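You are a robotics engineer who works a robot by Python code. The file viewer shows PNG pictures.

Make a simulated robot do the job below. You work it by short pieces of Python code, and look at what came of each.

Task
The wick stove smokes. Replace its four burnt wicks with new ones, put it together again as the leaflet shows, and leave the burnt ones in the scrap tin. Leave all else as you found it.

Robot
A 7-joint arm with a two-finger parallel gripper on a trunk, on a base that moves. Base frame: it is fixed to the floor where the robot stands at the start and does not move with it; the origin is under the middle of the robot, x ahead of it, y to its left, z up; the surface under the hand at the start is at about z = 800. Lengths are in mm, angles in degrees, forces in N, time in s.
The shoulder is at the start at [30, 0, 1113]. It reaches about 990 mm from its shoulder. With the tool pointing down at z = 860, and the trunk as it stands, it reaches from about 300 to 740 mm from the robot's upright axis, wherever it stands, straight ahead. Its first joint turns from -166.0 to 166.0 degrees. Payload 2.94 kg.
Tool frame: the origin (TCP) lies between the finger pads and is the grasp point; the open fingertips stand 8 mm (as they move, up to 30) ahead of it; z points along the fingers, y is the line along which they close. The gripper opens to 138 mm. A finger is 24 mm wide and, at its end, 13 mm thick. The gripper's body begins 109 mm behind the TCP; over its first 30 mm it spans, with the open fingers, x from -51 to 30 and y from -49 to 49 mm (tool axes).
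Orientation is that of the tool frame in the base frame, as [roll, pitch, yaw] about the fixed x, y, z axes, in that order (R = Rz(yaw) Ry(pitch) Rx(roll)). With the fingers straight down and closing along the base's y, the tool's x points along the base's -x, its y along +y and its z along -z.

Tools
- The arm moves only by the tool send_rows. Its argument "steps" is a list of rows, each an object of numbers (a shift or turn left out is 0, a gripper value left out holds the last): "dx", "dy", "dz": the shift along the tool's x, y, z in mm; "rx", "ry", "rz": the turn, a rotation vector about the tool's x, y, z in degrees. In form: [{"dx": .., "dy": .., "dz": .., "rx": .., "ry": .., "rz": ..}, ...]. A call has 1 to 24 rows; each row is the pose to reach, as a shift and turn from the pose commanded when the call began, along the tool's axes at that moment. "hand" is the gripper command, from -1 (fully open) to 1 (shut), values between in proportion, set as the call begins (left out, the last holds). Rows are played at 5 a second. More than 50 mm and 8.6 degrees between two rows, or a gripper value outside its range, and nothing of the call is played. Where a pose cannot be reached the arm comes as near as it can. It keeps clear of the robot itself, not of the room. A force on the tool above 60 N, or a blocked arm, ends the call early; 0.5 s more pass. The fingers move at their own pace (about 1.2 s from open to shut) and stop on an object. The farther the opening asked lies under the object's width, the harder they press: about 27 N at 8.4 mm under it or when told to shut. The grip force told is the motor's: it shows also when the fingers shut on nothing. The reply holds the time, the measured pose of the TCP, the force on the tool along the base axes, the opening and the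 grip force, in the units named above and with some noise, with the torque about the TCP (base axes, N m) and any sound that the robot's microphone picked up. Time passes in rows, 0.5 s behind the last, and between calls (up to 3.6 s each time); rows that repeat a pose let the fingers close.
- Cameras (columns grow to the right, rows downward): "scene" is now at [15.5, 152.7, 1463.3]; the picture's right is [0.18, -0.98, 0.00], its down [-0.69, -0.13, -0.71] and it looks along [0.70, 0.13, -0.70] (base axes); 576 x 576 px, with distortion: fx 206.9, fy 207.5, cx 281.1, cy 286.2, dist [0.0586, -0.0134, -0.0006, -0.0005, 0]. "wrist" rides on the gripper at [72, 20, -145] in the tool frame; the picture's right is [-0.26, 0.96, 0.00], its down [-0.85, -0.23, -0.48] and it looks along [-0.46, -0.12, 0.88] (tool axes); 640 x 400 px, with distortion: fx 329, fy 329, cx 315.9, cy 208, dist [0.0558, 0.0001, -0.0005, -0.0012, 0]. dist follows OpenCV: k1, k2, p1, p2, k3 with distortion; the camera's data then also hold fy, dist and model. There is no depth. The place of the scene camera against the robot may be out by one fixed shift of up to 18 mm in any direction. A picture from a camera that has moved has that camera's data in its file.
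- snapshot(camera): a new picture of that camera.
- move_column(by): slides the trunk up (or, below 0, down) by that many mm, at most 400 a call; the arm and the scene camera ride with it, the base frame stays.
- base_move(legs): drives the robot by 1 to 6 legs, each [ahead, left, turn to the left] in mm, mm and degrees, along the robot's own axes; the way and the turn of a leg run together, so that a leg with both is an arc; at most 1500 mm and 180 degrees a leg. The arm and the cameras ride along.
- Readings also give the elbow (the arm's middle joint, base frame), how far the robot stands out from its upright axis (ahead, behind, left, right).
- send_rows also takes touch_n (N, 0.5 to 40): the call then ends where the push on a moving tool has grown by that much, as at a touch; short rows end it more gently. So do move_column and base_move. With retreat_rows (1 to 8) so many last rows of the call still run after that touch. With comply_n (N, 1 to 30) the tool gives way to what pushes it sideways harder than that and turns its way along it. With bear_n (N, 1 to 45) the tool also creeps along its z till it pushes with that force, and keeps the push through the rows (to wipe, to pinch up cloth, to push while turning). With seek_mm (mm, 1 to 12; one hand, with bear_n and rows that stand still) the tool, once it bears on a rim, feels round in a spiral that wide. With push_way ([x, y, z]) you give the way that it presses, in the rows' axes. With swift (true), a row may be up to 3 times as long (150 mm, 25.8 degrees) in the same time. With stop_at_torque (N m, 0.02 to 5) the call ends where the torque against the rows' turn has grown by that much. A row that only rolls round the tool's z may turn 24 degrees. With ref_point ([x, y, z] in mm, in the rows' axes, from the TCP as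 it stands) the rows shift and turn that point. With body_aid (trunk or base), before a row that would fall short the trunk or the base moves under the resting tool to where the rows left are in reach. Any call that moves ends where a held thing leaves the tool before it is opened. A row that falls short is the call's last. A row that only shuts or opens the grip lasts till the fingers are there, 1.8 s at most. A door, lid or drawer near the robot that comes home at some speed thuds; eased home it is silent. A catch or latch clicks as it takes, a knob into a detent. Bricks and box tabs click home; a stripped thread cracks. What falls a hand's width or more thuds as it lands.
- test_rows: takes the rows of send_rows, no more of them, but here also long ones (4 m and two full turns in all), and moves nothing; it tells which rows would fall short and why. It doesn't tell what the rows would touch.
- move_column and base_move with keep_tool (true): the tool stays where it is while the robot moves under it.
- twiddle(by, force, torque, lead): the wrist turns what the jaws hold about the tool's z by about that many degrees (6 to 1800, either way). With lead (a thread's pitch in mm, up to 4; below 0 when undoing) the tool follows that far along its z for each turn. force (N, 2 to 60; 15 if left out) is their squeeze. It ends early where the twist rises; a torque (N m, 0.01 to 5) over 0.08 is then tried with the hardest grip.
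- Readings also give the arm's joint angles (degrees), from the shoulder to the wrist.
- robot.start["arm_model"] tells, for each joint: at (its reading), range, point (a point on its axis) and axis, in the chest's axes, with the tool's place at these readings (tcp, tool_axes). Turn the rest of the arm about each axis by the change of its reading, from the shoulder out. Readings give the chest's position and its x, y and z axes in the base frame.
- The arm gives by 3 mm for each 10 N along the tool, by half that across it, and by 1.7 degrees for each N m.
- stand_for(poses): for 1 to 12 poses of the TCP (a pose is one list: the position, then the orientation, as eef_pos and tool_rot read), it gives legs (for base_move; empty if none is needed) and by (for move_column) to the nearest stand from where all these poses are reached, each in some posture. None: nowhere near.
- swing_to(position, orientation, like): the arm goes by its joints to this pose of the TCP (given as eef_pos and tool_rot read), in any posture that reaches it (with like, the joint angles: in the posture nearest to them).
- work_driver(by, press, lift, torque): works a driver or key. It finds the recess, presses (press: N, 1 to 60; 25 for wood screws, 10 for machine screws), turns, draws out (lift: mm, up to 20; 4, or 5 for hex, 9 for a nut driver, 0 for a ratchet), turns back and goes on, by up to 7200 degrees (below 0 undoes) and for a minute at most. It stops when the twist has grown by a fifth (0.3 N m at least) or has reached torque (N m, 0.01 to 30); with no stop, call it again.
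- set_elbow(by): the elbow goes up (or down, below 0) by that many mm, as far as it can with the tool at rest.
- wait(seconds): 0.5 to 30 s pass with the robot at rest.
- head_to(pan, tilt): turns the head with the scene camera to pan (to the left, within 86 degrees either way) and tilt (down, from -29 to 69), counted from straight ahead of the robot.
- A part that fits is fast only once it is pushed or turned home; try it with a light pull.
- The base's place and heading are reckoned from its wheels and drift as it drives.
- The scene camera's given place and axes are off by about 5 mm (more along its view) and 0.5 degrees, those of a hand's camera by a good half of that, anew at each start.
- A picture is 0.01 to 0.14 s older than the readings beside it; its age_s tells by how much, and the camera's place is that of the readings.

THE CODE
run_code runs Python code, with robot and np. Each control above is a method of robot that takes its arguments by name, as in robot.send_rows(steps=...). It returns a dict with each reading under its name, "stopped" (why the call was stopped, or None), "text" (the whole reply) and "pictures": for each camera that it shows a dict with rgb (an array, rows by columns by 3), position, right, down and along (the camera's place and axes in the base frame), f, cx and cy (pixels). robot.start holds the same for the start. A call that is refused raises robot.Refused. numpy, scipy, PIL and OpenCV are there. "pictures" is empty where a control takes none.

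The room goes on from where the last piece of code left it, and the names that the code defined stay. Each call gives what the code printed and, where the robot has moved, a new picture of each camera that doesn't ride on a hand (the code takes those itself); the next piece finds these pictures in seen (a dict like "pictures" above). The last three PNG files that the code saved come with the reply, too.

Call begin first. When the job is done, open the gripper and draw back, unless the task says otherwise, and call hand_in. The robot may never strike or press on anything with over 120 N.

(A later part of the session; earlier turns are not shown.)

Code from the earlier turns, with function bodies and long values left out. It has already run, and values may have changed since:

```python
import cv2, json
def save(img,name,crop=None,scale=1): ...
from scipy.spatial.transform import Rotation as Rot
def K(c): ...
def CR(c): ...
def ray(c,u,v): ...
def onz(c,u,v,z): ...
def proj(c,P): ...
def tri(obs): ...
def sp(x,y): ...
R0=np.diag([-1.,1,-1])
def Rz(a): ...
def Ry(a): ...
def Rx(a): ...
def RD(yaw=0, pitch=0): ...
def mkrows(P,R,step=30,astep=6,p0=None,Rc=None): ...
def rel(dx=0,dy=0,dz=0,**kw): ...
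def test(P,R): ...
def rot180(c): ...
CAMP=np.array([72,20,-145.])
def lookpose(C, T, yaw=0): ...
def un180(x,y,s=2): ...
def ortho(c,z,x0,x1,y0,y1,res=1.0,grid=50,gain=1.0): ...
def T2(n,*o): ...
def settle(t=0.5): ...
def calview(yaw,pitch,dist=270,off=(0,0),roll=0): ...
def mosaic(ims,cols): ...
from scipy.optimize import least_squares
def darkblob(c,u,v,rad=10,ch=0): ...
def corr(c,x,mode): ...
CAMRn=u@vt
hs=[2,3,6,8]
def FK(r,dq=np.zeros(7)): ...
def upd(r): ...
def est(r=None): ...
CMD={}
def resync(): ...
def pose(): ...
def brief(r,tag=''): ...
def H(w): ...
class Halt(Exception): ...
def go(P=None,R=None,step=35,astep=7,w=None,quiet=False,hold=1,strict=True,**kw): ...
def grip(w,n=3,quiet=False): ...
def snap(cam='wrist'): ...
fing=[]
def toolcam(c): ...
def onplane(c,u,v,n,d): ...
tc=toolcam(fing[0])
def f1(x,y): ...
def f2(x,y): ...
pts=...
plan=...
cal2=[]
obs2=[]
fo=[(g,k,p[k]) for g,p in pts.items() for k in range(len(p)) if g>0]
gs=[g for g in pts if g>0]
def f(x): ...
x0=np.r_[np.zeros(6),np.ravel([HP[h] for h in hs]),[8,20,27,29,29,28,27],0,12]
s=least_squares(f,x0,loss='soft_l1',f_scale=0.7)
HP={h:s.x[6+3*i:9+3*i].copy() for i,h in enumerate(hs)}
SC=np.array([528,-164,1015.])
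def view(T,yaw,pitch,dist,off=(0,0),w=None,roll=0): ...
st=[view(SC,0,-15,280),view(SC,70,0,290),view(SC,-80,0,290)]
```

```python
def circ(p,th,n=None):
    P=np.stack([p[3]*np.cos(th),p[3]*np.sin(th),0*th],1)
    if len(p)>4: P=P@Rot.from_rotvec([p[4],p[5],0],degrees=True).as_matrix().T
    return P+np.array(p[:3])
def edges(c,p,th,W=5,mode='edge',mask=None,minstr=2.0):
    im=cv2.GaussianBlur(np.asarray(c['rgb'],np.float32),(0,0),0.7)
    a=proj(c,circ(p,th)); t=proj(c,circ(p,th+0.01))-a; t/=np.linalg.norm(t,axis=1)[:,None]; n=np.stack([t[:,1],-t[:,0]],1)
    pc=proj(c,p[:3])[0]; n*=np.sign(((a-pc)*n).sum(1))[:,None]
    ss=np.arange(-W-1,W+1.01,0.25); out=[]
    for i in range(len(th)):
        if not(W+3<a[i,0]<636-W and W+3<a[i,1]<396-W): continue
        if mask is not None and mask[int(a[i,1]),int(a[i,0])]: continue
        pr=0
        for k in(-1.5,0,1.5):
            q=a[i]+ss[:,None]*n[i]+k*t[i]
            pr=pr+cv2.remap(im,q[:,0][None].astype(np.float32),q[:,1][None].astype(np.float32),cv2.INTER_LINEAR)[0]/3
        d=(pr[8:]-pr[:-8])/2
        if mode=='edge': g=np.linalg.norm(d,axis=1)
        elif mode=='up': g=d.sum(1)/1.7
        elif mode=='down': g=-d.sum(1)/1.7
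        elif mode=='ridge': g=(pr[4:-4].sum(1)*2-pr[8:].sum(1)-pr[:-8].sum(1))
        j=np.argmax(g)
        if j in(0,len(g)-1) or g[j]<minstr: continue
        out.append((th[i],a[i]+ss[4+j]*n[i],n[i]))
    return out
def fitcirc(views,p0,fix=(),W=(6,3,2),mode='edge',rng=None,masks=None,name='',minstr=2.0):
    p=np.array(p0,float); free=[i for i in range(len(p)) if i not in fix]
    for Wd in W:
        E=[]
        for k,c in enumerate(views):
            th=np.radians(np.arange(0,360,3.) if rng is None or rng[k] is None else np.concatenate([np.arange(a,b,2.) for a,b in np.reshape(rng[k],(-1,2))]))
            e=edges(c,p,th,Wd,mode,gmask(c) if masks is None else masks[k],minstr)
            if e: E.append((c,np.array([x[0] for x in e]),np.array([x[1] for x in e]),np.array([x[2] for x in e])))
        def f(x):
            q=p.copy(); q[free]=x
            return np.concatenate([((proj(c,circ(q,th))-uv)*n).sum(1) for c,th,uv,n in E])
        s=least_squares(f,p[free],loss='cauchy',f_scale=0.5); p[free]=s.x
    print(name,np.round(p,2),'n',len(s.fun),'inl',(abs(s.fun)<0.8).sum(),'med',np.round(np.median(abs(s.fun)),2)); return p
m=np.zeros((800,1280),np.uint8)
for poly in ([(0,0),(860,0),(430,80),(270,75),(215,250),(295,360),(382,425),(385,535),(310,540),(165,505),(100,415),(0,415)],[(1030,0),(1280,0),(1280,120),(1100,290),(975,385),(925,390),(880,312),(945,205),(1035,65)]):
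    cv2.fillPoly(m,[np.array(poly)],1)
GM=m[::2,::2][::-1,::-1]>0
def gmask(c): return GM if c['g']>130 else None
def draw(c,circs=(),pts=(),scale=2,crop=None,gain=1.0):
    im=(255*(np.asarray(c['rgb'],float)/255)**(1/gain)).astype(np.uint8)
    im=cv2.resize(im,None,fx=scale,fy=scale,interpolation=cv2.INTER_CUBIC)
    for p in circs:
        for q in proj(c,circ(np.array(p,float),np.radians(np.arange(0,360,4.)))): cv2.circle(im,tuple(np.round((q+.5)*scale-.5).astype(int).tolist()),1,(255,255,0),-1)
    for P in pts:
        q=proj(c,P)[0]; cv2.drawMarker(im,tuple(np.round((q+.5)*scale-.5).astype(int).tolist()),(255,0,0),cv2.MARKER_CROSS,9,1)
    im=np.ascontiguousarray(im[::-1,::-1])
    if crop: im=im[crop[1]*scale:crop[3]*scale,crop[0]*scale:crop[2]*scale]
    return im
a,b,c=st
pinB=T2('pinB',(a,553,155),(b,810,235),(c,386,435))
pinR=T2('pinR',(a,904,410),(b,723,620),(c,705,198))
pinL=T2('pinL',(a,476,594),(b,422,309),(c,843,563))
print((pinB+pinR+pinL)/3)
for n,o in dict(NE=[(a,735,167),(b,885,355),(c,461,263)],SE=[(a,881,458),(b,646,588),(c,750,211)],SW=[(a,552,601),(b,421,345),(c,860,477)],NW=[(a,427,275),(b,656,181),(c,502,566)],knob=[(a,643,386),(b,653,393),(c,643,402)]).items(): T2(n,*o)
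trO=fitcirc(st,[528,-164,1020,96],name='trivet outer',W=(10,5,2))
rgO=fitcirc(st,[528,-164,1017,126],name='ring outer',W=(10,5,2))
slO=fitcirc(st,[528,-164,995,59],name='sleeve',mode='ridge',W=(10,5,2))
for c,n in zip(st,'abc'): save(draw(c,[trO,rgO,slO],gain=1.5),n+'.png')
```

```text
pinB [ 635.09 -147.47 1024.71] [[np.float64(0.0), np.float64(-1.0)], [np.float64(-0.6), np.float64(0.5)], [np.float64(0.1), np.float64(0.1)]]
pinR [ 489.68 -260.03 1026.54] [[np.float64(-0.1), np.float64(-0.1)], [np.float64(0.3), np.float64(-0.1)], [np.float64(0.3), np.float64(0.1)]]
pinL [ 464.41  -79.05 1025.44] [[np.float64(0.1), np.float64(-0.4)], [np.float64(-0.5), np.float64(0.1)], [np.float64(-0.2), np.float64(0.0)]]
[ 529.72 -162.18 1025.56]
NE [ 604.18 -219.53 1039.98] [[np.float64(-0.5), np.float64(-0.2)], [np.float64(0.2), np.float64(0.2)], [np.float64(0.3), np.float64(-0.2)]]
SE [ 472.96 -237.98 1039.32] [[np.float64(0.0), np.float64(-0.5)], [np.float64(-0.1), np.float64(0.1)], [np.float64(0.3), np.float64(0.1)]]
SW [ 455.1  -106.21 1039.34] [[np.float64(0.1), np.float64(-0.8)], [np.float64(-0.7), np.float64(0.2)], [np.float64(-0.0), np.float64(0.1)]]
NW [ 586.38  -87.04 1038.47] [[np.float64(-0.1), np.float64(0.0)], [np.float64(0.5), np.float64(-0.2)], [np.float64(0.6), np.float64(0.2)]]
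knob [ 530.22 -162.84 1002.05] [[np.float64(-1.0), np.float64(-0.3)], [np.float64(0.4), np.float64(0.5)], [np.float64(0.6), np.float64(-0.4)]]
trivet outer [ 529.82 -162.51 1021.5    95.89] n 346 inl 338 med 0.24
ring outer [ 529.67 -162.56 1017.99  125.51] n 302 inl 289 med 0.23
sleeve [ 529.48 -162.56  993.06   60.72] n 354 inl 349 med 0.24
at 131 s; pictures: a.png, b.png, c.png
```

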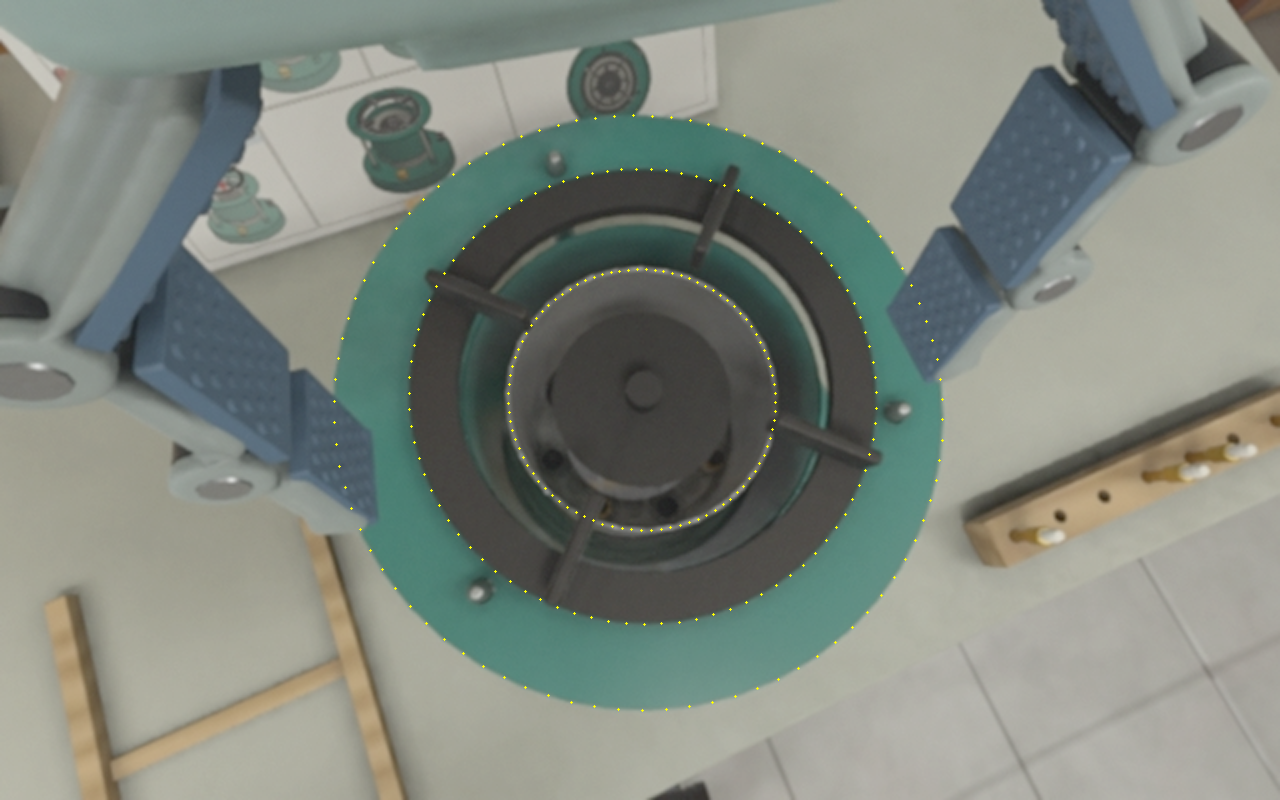

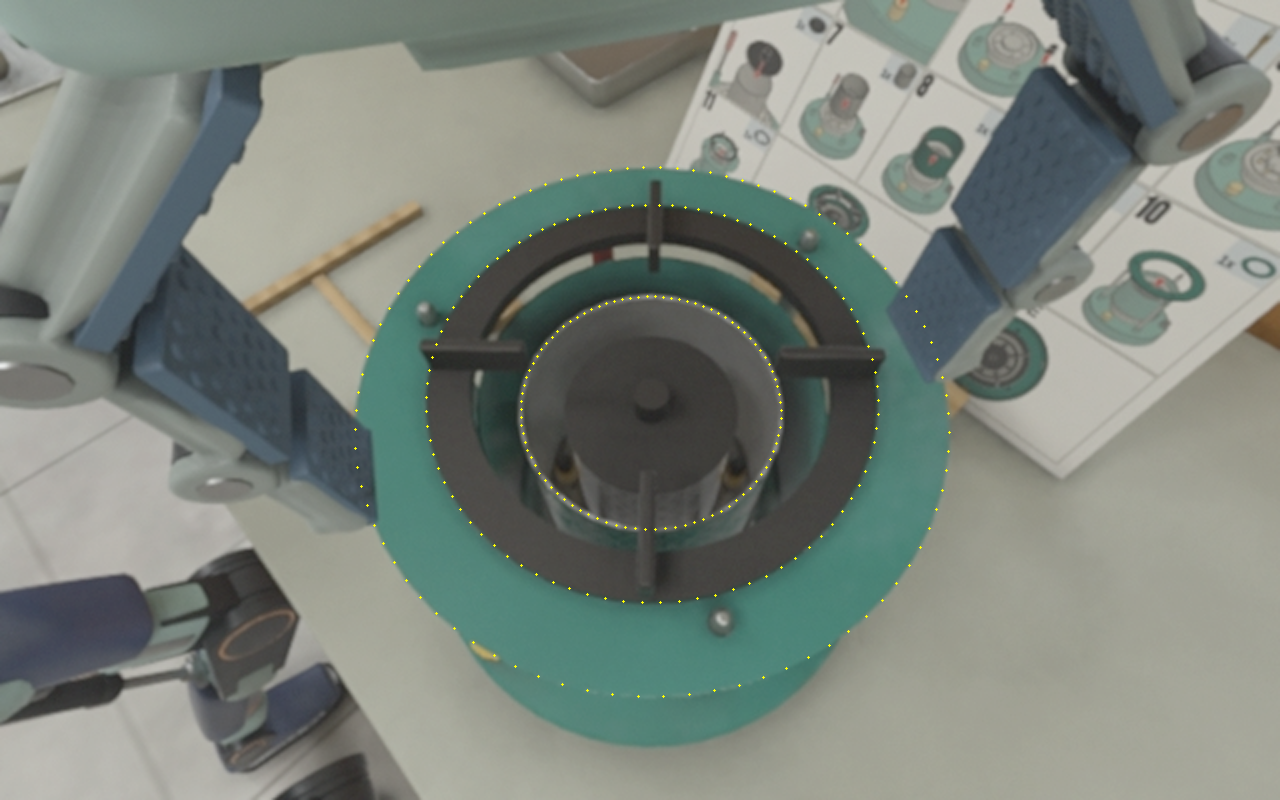

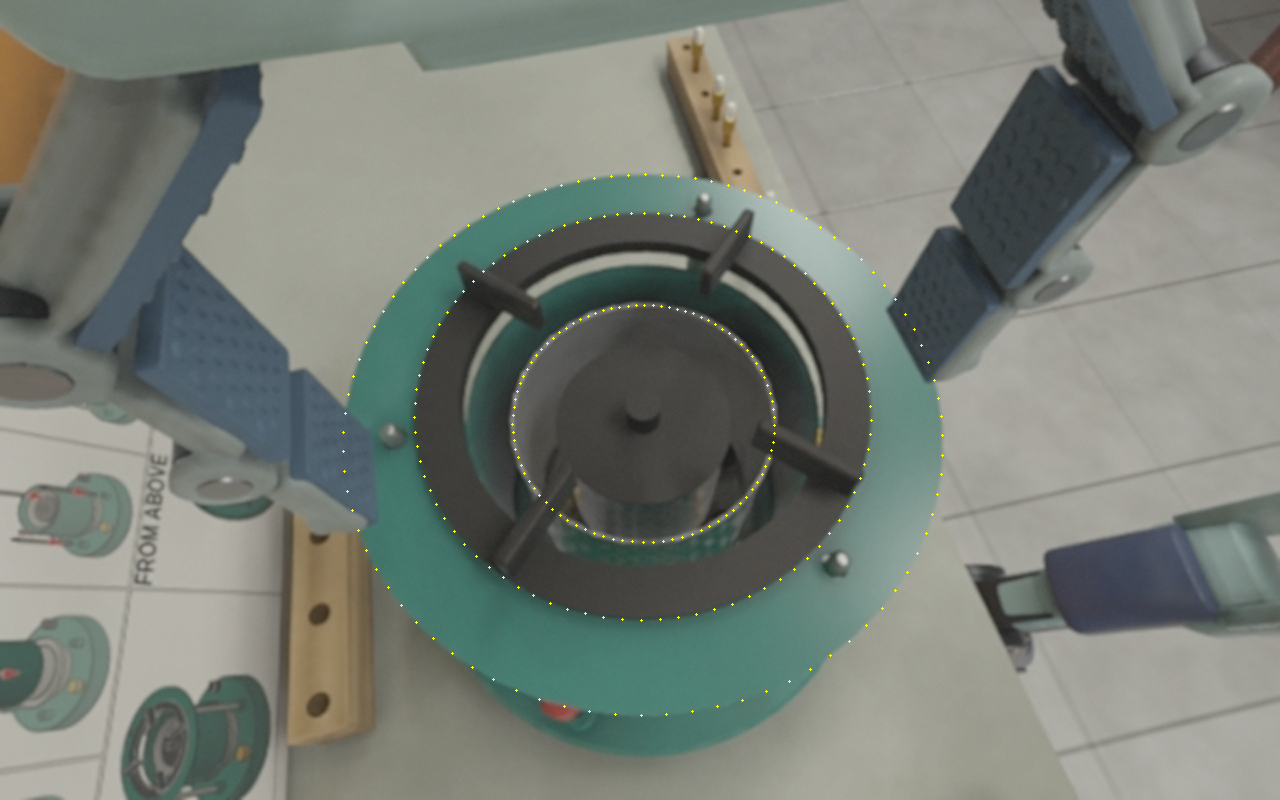

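```python
def T2(n,*o):
    P,res=tri([(c,*un180(x,y)) for c,x,y in o]); print(n,np.round(P,1),np.round(np.abs(res).max(),1)); return P
C0=np.array([529.7,-162.5])
a,b,c=st
def pol(P): d=np.array(P)[:2]-C0; return np.round(np.hypot(*d),1),np.round(np.degrees(np.arctan2(d[1],d[0])),1)
def onr(c,x,y,r):  # intersect with cylinder radius r (far side)
    d=ray(c,*un180(x,y)); o=c['position']; e=o[:2]-C0; A=d[:2]@d[:2];B=2*e@d[:2];Cc=e@e-r*r
    return [o+d*t for t in sorted(np.roots([A,B,Cc]).real)]
for cc,x,y in [(a,660,567),(b,600,546),(c,650,563)]: print('trivet inner near',pol(onz(cc,*un180(x,y),1023)))
for cc,x,y in [(a,650,214),(b,690,247),(c,640,250)]: print('skirt bottom far',onr(cc,x,y,76.5)[1])
for cc,x,y in [(a,650,224),(b,690,260),(c,640,265)]: print('shield top far',onr(cc,x,y,79)[1])
cap=fitcirc(st,[529.7,-162.5,988,42],name='cap',W=(5,3,2),minstr=1)
for n,o in dict(NE=[(a,699,261),(b,779,354),(c,538,303)],SW=[(a,601,497),(b,523,346),(c,758,424)]).items(): print(pol(T2(n,*o)))
go([440,100,1126],RD(-20,0),quiet=True)
rk=[view([432,118,810],0,-10,330),view([432,118,810],-70,0,380)]
for c,n in zip(rk,'ab'): save(rot180(c),n+'.png',scale=2); print(c['tp'])
```

```text
trivet inner near (np.float64(75.5), np.float64(168.4))
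trivet inner near (np.float64(78.5), np.float64(-140.0))
trivet inner near (np.float64(76.4), np.float64(86.4))
skirt bottom far [ 603.23 -183.61 1016.99]
skirt bottom far [ 588.64 -113.74 1015.34]
skirt bottom far [ 523.67 -238.76 1016.84]
shield top far [ 605.34 -185.3  1002.91]
shield top far [ 590.7  -112.3  1002.52]
shield top far [ 523.51 -241.26 1002.14]
cap [ 529.64 -162.67  984.64   41.95] n 329 inl 294 med 0.25
NE [ 569.8 -194.3 1039.3] 3.0
(np.float64(51.2), np.float64(-38.4))
SW [ 487.4 -131.1 1039.2] 1.8
(np.float64(52.7), np.float64(143.4))
[377.97 139.2  970.27]
[ 422.33  225.48 1000.92]
at 138 s; pictures: scene, a.png, b.png
```

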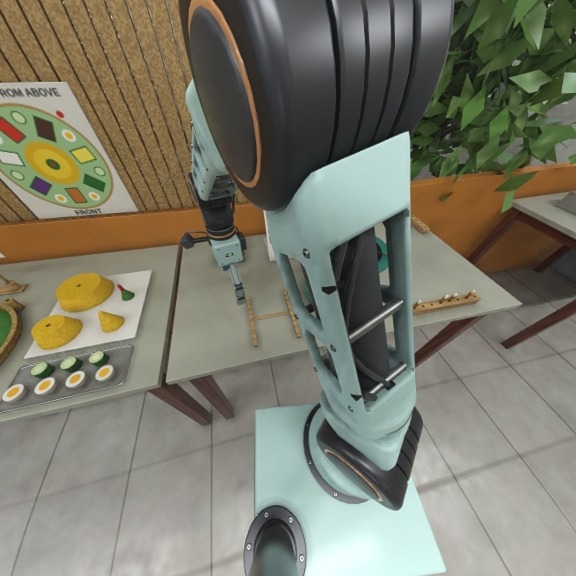

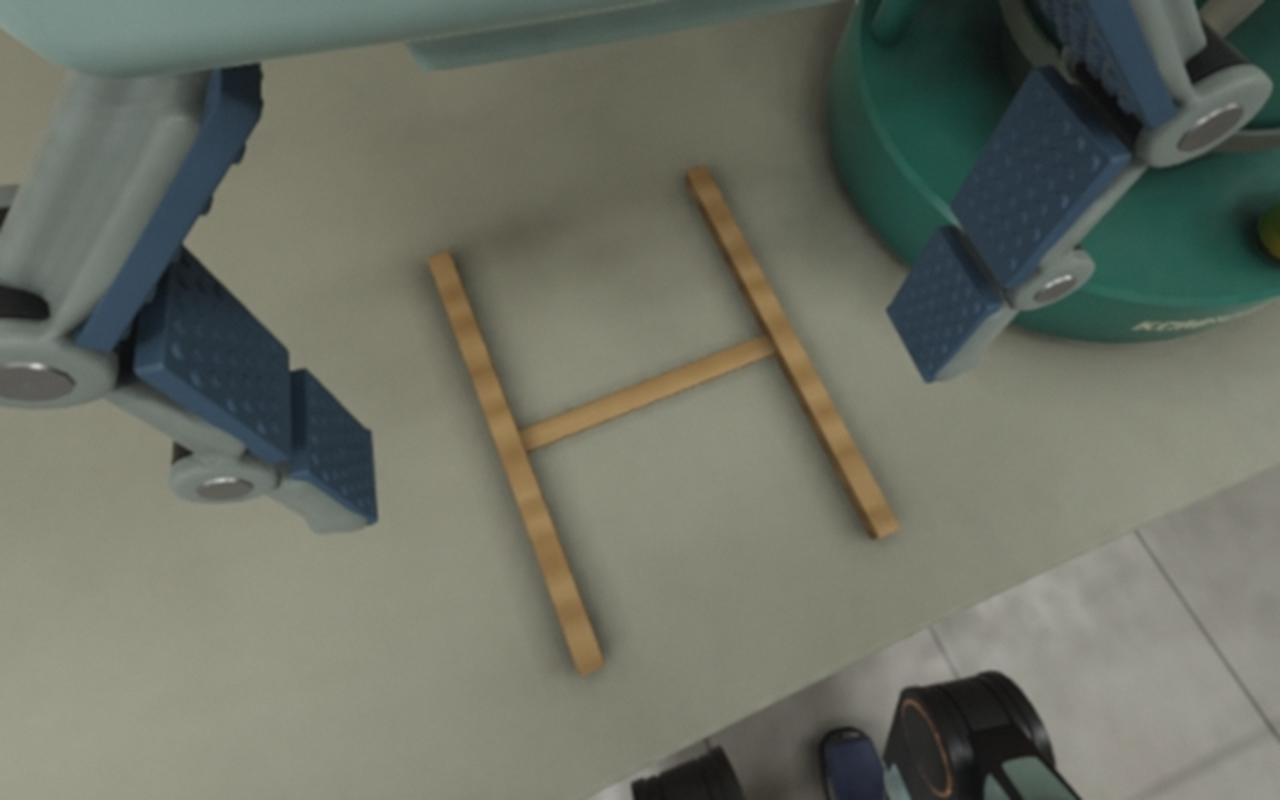

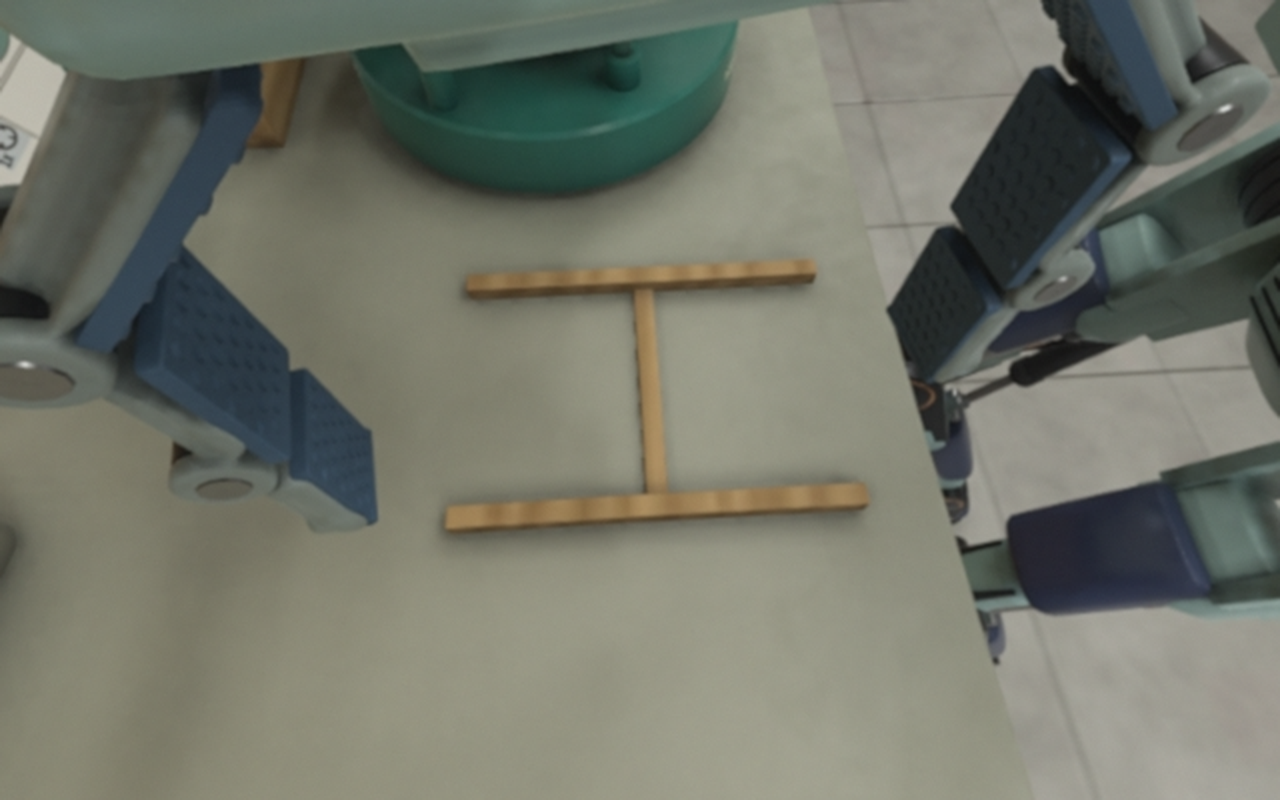

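```python
a,b=rk
e1=T2('farL',(a,440,256),(b,446,516)); e2=T2('nearL',(a,591,665),(b,868,491)); e3=T2('farR',(a,696,169),(b,467,280)); e4=T2('nearR',(a,888,529),(b,816,264))
HC=(e1+e2+e3+e4)/4; print(HC,np.degrees(np.arctan2(*(e1-e2+e3-e4)[[1,0]])))
def at(r,ang,z,C=None):
    C=C0 if C is None else C
    return np.array([C[0]+r*np.cos(np.radians(ang)),C[1]+r*np.sin(np.radians(ang)),z])
go([440,150,1120],RD(-37,0),quiet=True,w=24)
PA=142.9; Rtr=RD(PA-180,0)
go(at(65,PA,1120),Rtr,quiet=True)
go(at(65,PA,1074),Rtr,step=15,hold=3)
c=snap()
def toolpts(c,L): return [c['tp']+c['tR']@np.array(p,float) for p in L]
save(draw(c,[trO],[at(52,PA,1040),at(94,PA,1040)]+toolpts(c,[[12,12,28],[12,-12,28],[-12,-12,28]]),gain=1.6),'a.png')
```

```text
farL [530.2 206.1 806.6] 0.6
nearL [313.1 176.4 813.2] 1.0
farR [549.3  57.9 810.3] 0.6
nearR [333.6  29.3 813.4] 0.7
[431.53 117.4  810.85] 7.662676138080809
go est [ 476.8 -124.  1074.9] err [-1.1 -0.7  0.9] aerr [ 0.3 -0.   0.1] F [-0.5, 1.5, 0.9] T [0.02, 0.01, -0.01] g 24.0 0.0  mean force: [0.1, 0.17, -0.12]
at 143 s; pictures: scene, a.png
```

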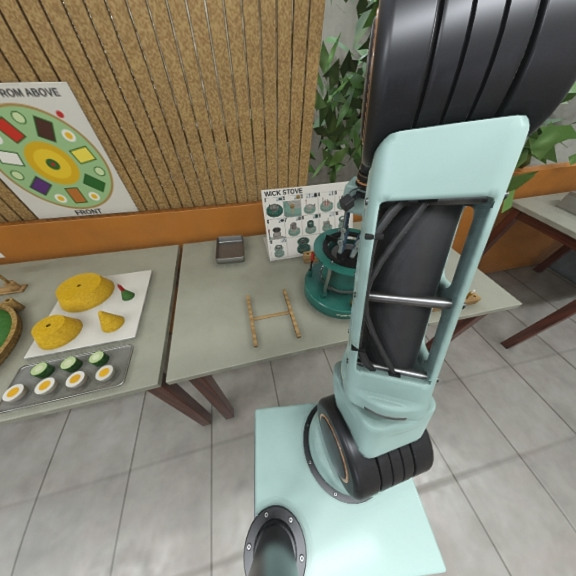

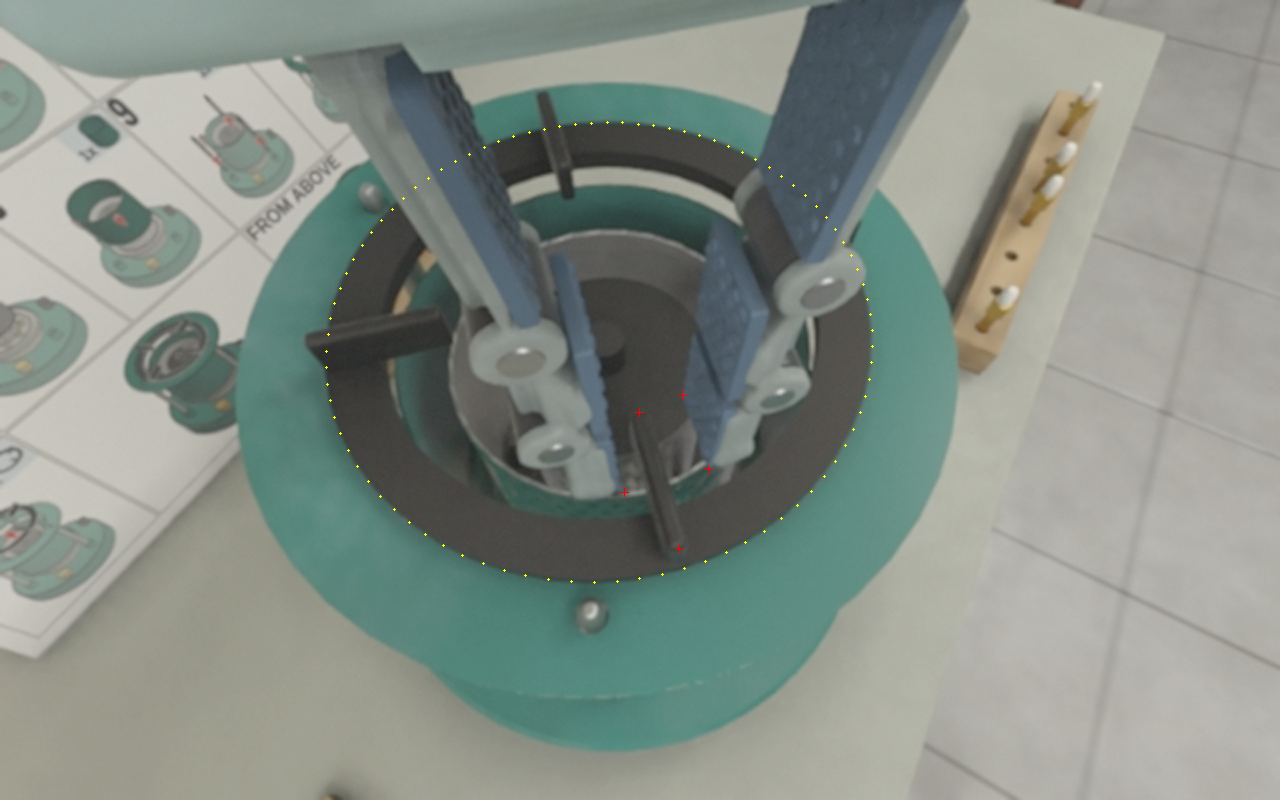

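```python
def meanF(t=1.0):
    r=upd(robot.wait(seconds=t)); return np.array(r['wrist_force']),np.array(r['ft_torque'])
Ptr=at(65,PA,1051.5)+[0.6,0.4,0]
r=go(Ptr,Rtr,step=5,touch_n=4)
print(meanF())
grip(12,3); grip(0,5)
print(meanF())
c0=snap()
rel(dz=4,step=1,hold=3); print(meanF())
rel(dz=10,step=2,hold=3); print(meanF())
c=snap()
p=fitcirc([c],[*C0,1035,95.9,0,0],fix=(3,),name='held trivet',W=(8,4,2))
save(draw(c,[p],gain=1.6),'a.png')
```

```text
go est [ 477.2 -123.5 1052.1] err [-1.2 -0.6  0.6] aerr [0.3 0.  0.1] F [0.5, -0.1, -0.4] T [0.04, 0.01, -0.01] g 24.0 0.1  
(array([ 0.3, -0.1,  0.1]), array([ 0.01, -0.03, -0.02]))
grip est [ 477.2 -123.5 1052.2] err [-1.2 -0.6  0.7] aerr [0.3 0.  0.1] F [0.4, 0.2, 0.3] T [0.02, 0.0, 0.0] g 12.1 0.1  mean force: [-0.16, 0.0, -0.09]
grip est [ 477.3 -123.5 1052.6] err [-1.2 -0.6  1.1] aerr [ 0.3 -0.   0.1] F [1.0, 0.5, -0.3] T [0.0, 0.01, 0.04] g 6.0 26.7  mean force: [-0.07, -0.03, -0.14]
(array([0.2, 0.5, 0.9]), array([0.02, 0.02, 0.01]))
go est [ 478.  -122.  1054.5] err [-0.4  0.9 -1. ] aerr [0.5 0.3 0.1] F [-0.3, -0.1, -3.9] T [0.1, 0.16, 0.0] g 6.0 26.4  mean force: [0.1, 0.14, -2.79]
(array([ 0.1,  0.1, -2.7]), array([0.12, 0.12, 0.  ]))
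go est [ 478.1 -122.6 1066.6] err [-0.3  0.3  1.1] aerr [0.1 0.1 0.3] F [-0.4, -0.5, -3.6] T [0.09, 0.13, -0.01] g 6.0 26.3  mean force: [-0.34, 0.29, -3.12]
(array([-0.6, -0.7, -3. ]), array([0.1 , 0.16, 0.02]))
held trivet [ 530.27 -162.05 1035.97   95.9    -2.26   -1.51] n 91 inl 72 med 0.33
at 155 s; pictures: scene, a.png
```

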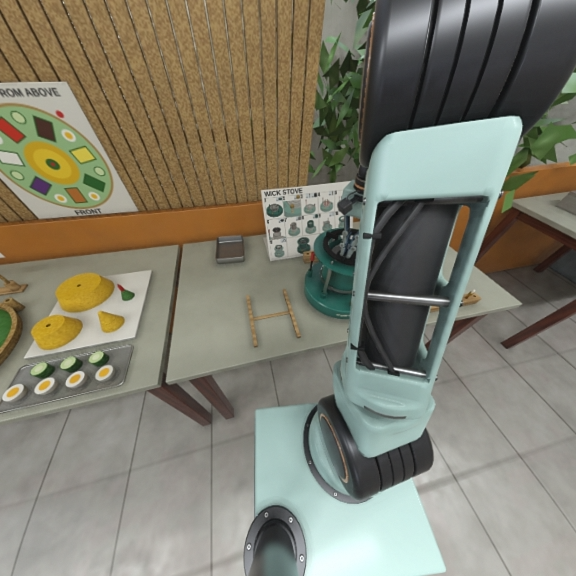

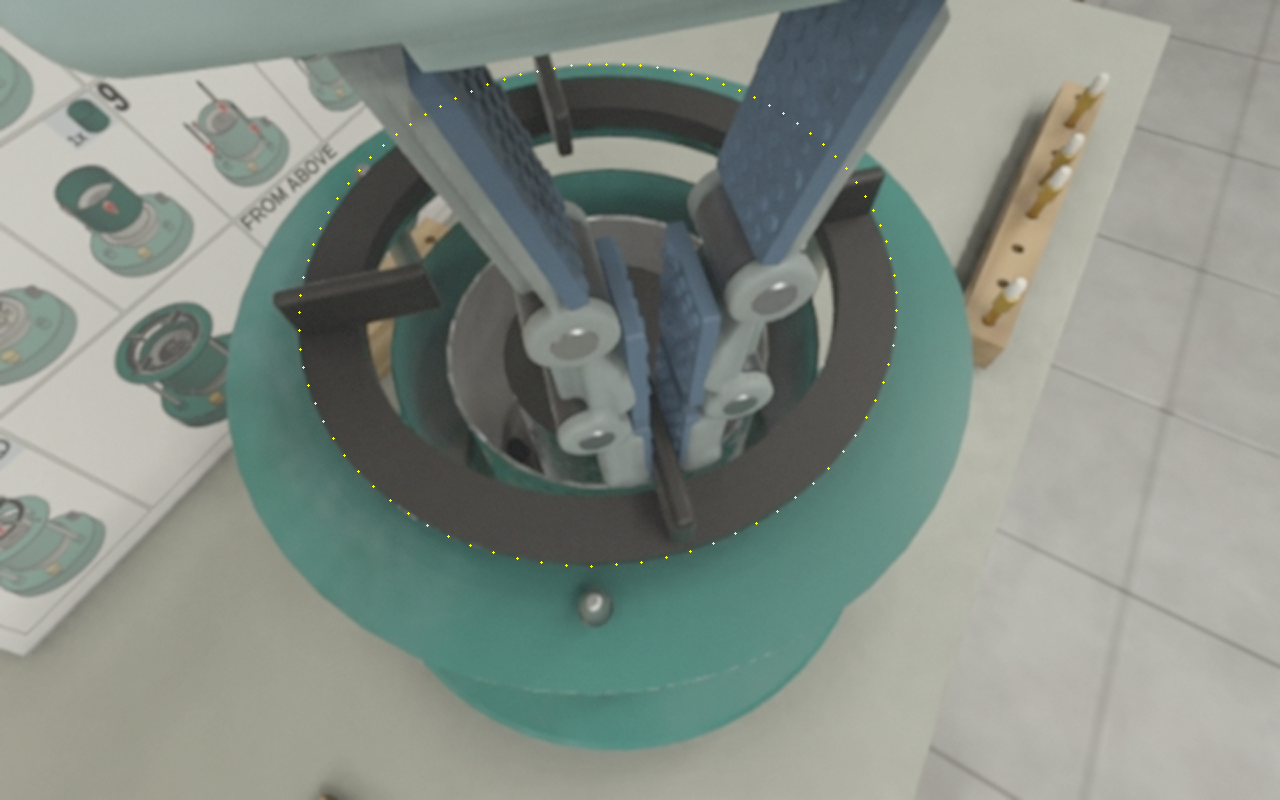

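```python
def intool(c,p):
    n=Rot.from_rotvec([p[4],p[5],0],degrees=True).as_matrix()[:,2]
    return c['tR'].T@(p[:3]-c['tp']),np.degrees(c['tR'].T@n)[:2]
p0=fitcirc([c0],[*C0,1021.5,95.9,0,0],fix=(3,),name='seated',W=(3,2),mode='up'); print(intool(c0,p0))
p=fitcirc([c],[*C0,1034,95.9,0.6,0.6],fix=(3,),name='held',W=(3,2),mode='up'); print(intool(c,p))
rel(dz=45,step=10,hold=3); meanF(2)
c=snap()
p=fitcirc([c],p+[0,0,45,0,0,0],fix=(3,),name='held',W=(3,2),mode='up'); print(intool(c,p))
save(draw(c,[p],gain=1.6),'a.png')
```

```text
seated [ 529.25 -162.34 1021.39   95.9    -0.22   -0.39] n 95 inl 92 med 0.26
(array([-65.03,   0.17,  31.4 ]), array([0.64, 0.21]))
held [ 530.03 -161.94 1035.03   95.9    -0.3    -0.22] n 95 inl 87 med 0.27
(array([-65.16,  -0.04,  31.39]), array([0.48, 0.1 ]))
go est [ 478.5 -122.5 1111.7] err [-0.   0.3  1.2] aerr [0.1 0.1 0.2] F [0.3, -0.5, -4.0] T [0.1, 0.16, -0.02] g 6.0 26.5  mean force: [0.01, -0.4, -2.78]
held [ 530.66 -161.78 1080.22   95.9    -0.24    0.  ] n 92 inl 86 med 0.23
(array([-65.39,  -0.03,  31.41]), array([0.25, 0.2 ]))
at 158 s; pictures: scene, a.png
```

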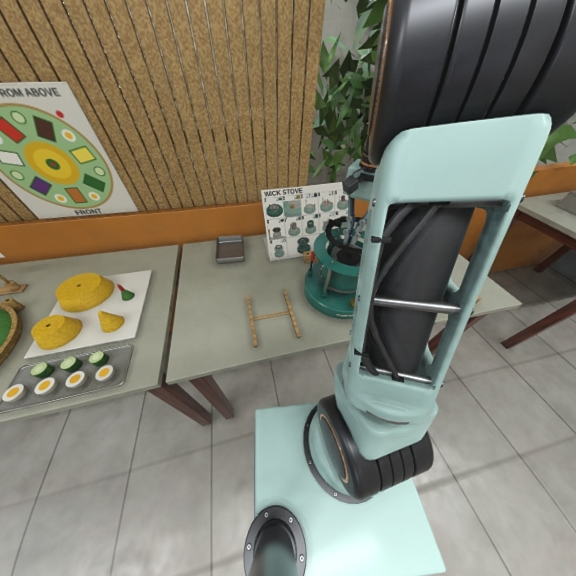

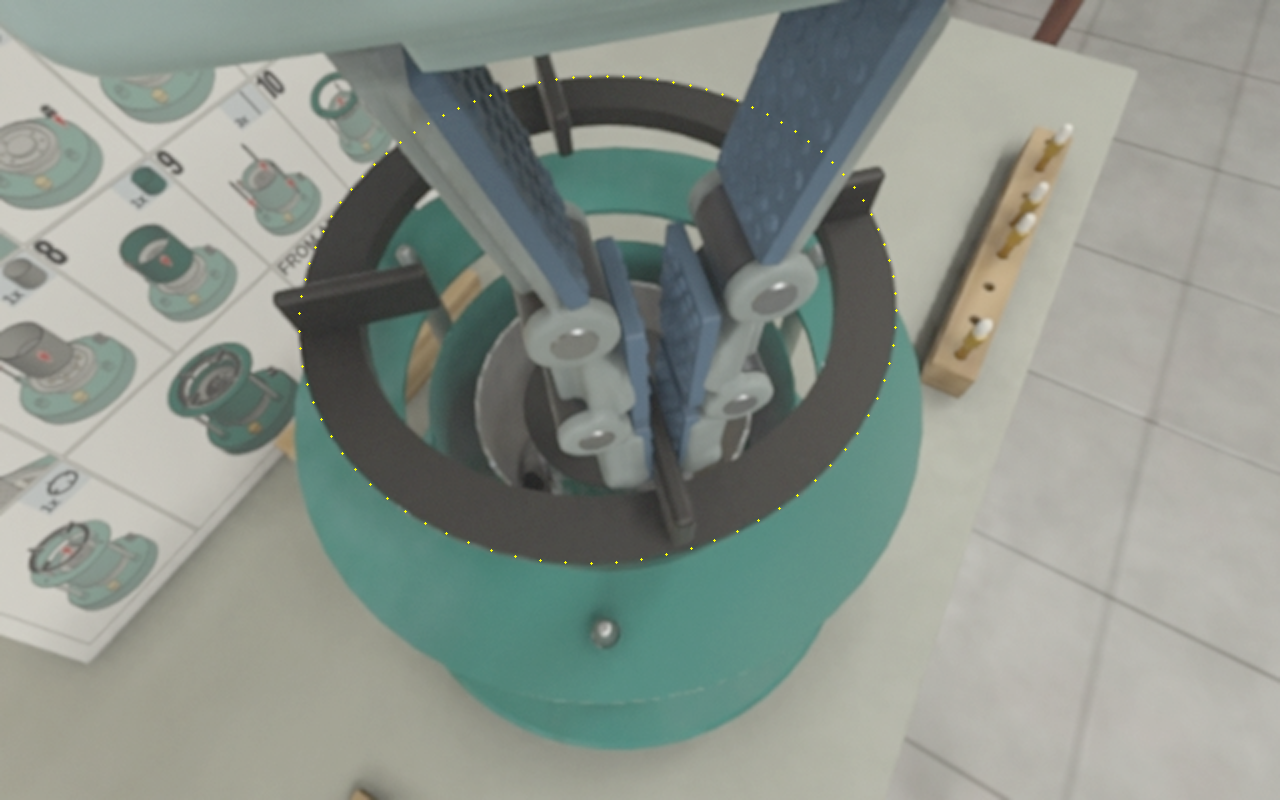

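```python
def smooth(P,R=None,vmax=28,amax=5,w=None,quiet=True,hold=1):
    """straight move with eased start and end"""
    p0,Rc=pose(); P=np.array(P,float); R=Rc if R is None else R
    d=Rc.T@(P-p0); rv=Rot.from_matrix(Rc.T@R).as_rotvec(degrees=True)
    n=int(np.ceil(1.5*max(np.linalg.norm(d)/vmax,np.linalg.norm(rv)/amax,1.5)))
    if n>24-hold:
        k=int(np.ceil(n/(23-hold)))
        for i in range(1,k+1): r=smooth(p0+(P-p0)*i/k,Rc@Rot.from_rotvec(rv*i/k,degrees=True).as_matrix(),vmax,amax,w,quiet or i<k,hold)
        return r
    t=np.arange(1,n+1)/n; s=3*t**2-2*t**3
    rows=[dict(zip(['dx','dy','dz','rx','ry','rz'],map(float,np.r_[d,rv]*x))) for x in s]; rows+= [rows[-1]]*hold
    r=upd(robot.send_rows(steps=rows,**({} if w is None else dict(hand=H(w)))))
    CMD['p'],CMD['R']=P.copy(),R.copy()
    short='out of reach' in r['text']
    if not quiet or r['stopped'] or short: brief(r,'smooth')
    if r['stopped'] or short: resync(); raise Halt(r['text'])
    return r
def down(z,touch=3,step=1.0,**kw):
    """go down to z with a touch stop; keeps the commanded xy and orientation"""
    p0,Rc=pose(); r=go([p0[0],p0[1],z],Rc,step=step,touch_n=touch,quiet=True,**kw)
    if r['stopped'] and 'as was asked' in r['stopped'] and not kw:
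        CMD['p']=np.array([p0[0],p0[1],est()[0][2]-ZERR[0]]); CMD['R']=Rc
    return r
ZERR=[0.5]
_b=brief
def brief(r,tag=''):
    r=dict(r); 
    if r['stopped']: r['text']=r['text'].replace(r['stopped'],''); r['stopped']=r['stopped'][:75]
    _b(r,tag)
PK={}
PK['tr']=at(65,PA,836.5,C=[390,355])
test(PK['tr'],Rtr)
smooth(PK['tr']+[0,0,275])
smooth(PK['tr']+[0,0,20],quiet=False)
c=snap(); save(draw(c,gain=1.3),'a.png')
p=fitcirc([c],[390,355,825,95.9,0,0],fix=(3,),name='held',W=(5,2),mode='up'); print(intool(c,p))
```

```text
every row is in reach
smooth est [339.2 394.9 858.6] err [1.  0.7 2.1] aerr [ 0.2 -0.   0. ] F [0.3, 0.5, -3.3] T [0.14, 0.17, 0.03] g 6.0 26.1  
held [390.96 355.21 826.87  95.9   -0.13  -0.23] n 96 inl 91 med 0.23
(array([-65.32,   0.02,  31.6 ]), array([0.36, 0.17]))
at 168 s; pictures: scene, a.png
```

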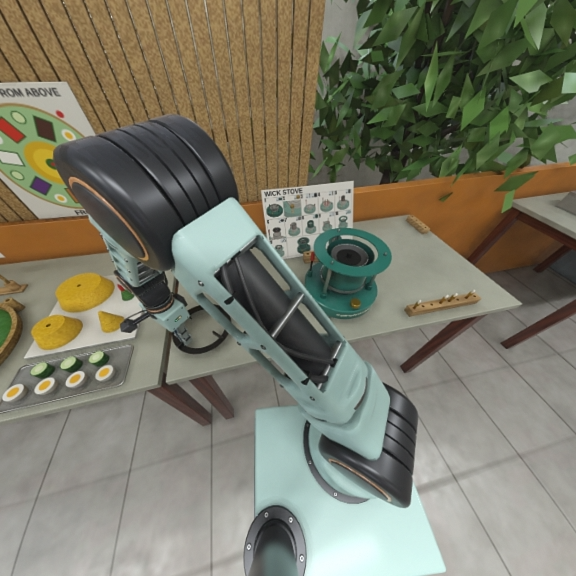

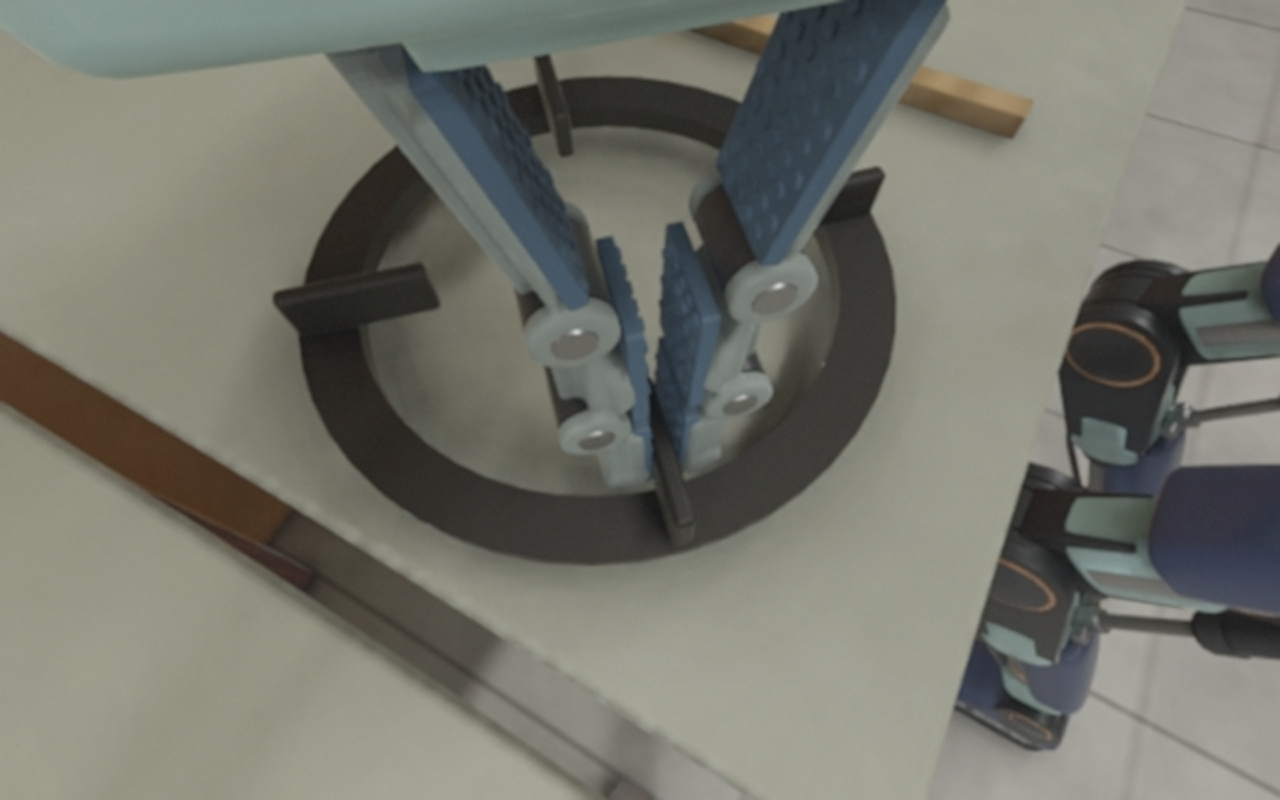

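```python
ZERR[0]=1.5
r=down(830,touch=3,step=1.0); print(meanF(),pose()[0])
PK['tr']=pose()[0]
grip(24,4)
rel(dz=40,step=10,quiet=True); c=snap(); save(draw(c,gain=1.3),'a.png')
trP=fitcirc([c],[390,355,806,95.9],fix=(3,),name='parked',W=(5,2),mode='up')
smooth([400,300,1130])
st2=[view([*C0,1015],0,-15,270,w=138.2),view([*C0,1015],70,0,280)]
rgO2=fitcirc(st2,rgO,name='ring outer',W=(4,2))
rgI=fitcirc(st2,[*C0,1018,82],name='ring inner',W=(8,4,2))
save(draw(st2[0],[rgO2,rgI],gain=1.3),'b.png');save(draw(st2[1],[rgO2,rgI],gain=1.3),'c.png')
```

```text
go est [339.  395.8 838.8] err [0.9 1.6 4.9] aerr [ 0.2 -0.1 -0. ] F [0.3, 0.4, -3.1] T [0.14, 0.13, -0.06] g 6.0 26.4 STOP:stopped in row 23: the force on the tool changed by as much as was asked; t 
(array([-0.1,  1.1, -3.6]), array([ 0.11,  0.12, -0.01])) [338.16 394.21 837.32]
grip est [338.7 395.5 838.3] err [0.6 1.3 1. ] aerr [ 0.2 -0.1 -0. ] F [0.8, -0.2, 0.3] T [-0.01, 0.04, 0.01] g 24.1 0.1  mean force: [0.22, -0.18, -0.51]
parked [390.3  356.3  807.47  95.9 ] n 99 inl 97 med 0.2
ring outer [ 528.77 -162.52 1018.93  124.97] n 197 inl 175 med 0.25
ring inner [ 529.25 -162.05 1015.63   84.3 ] n 220 inl 158 med 0.51
at 187 s; pictures: scene, a.png, b.png, c.png
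```

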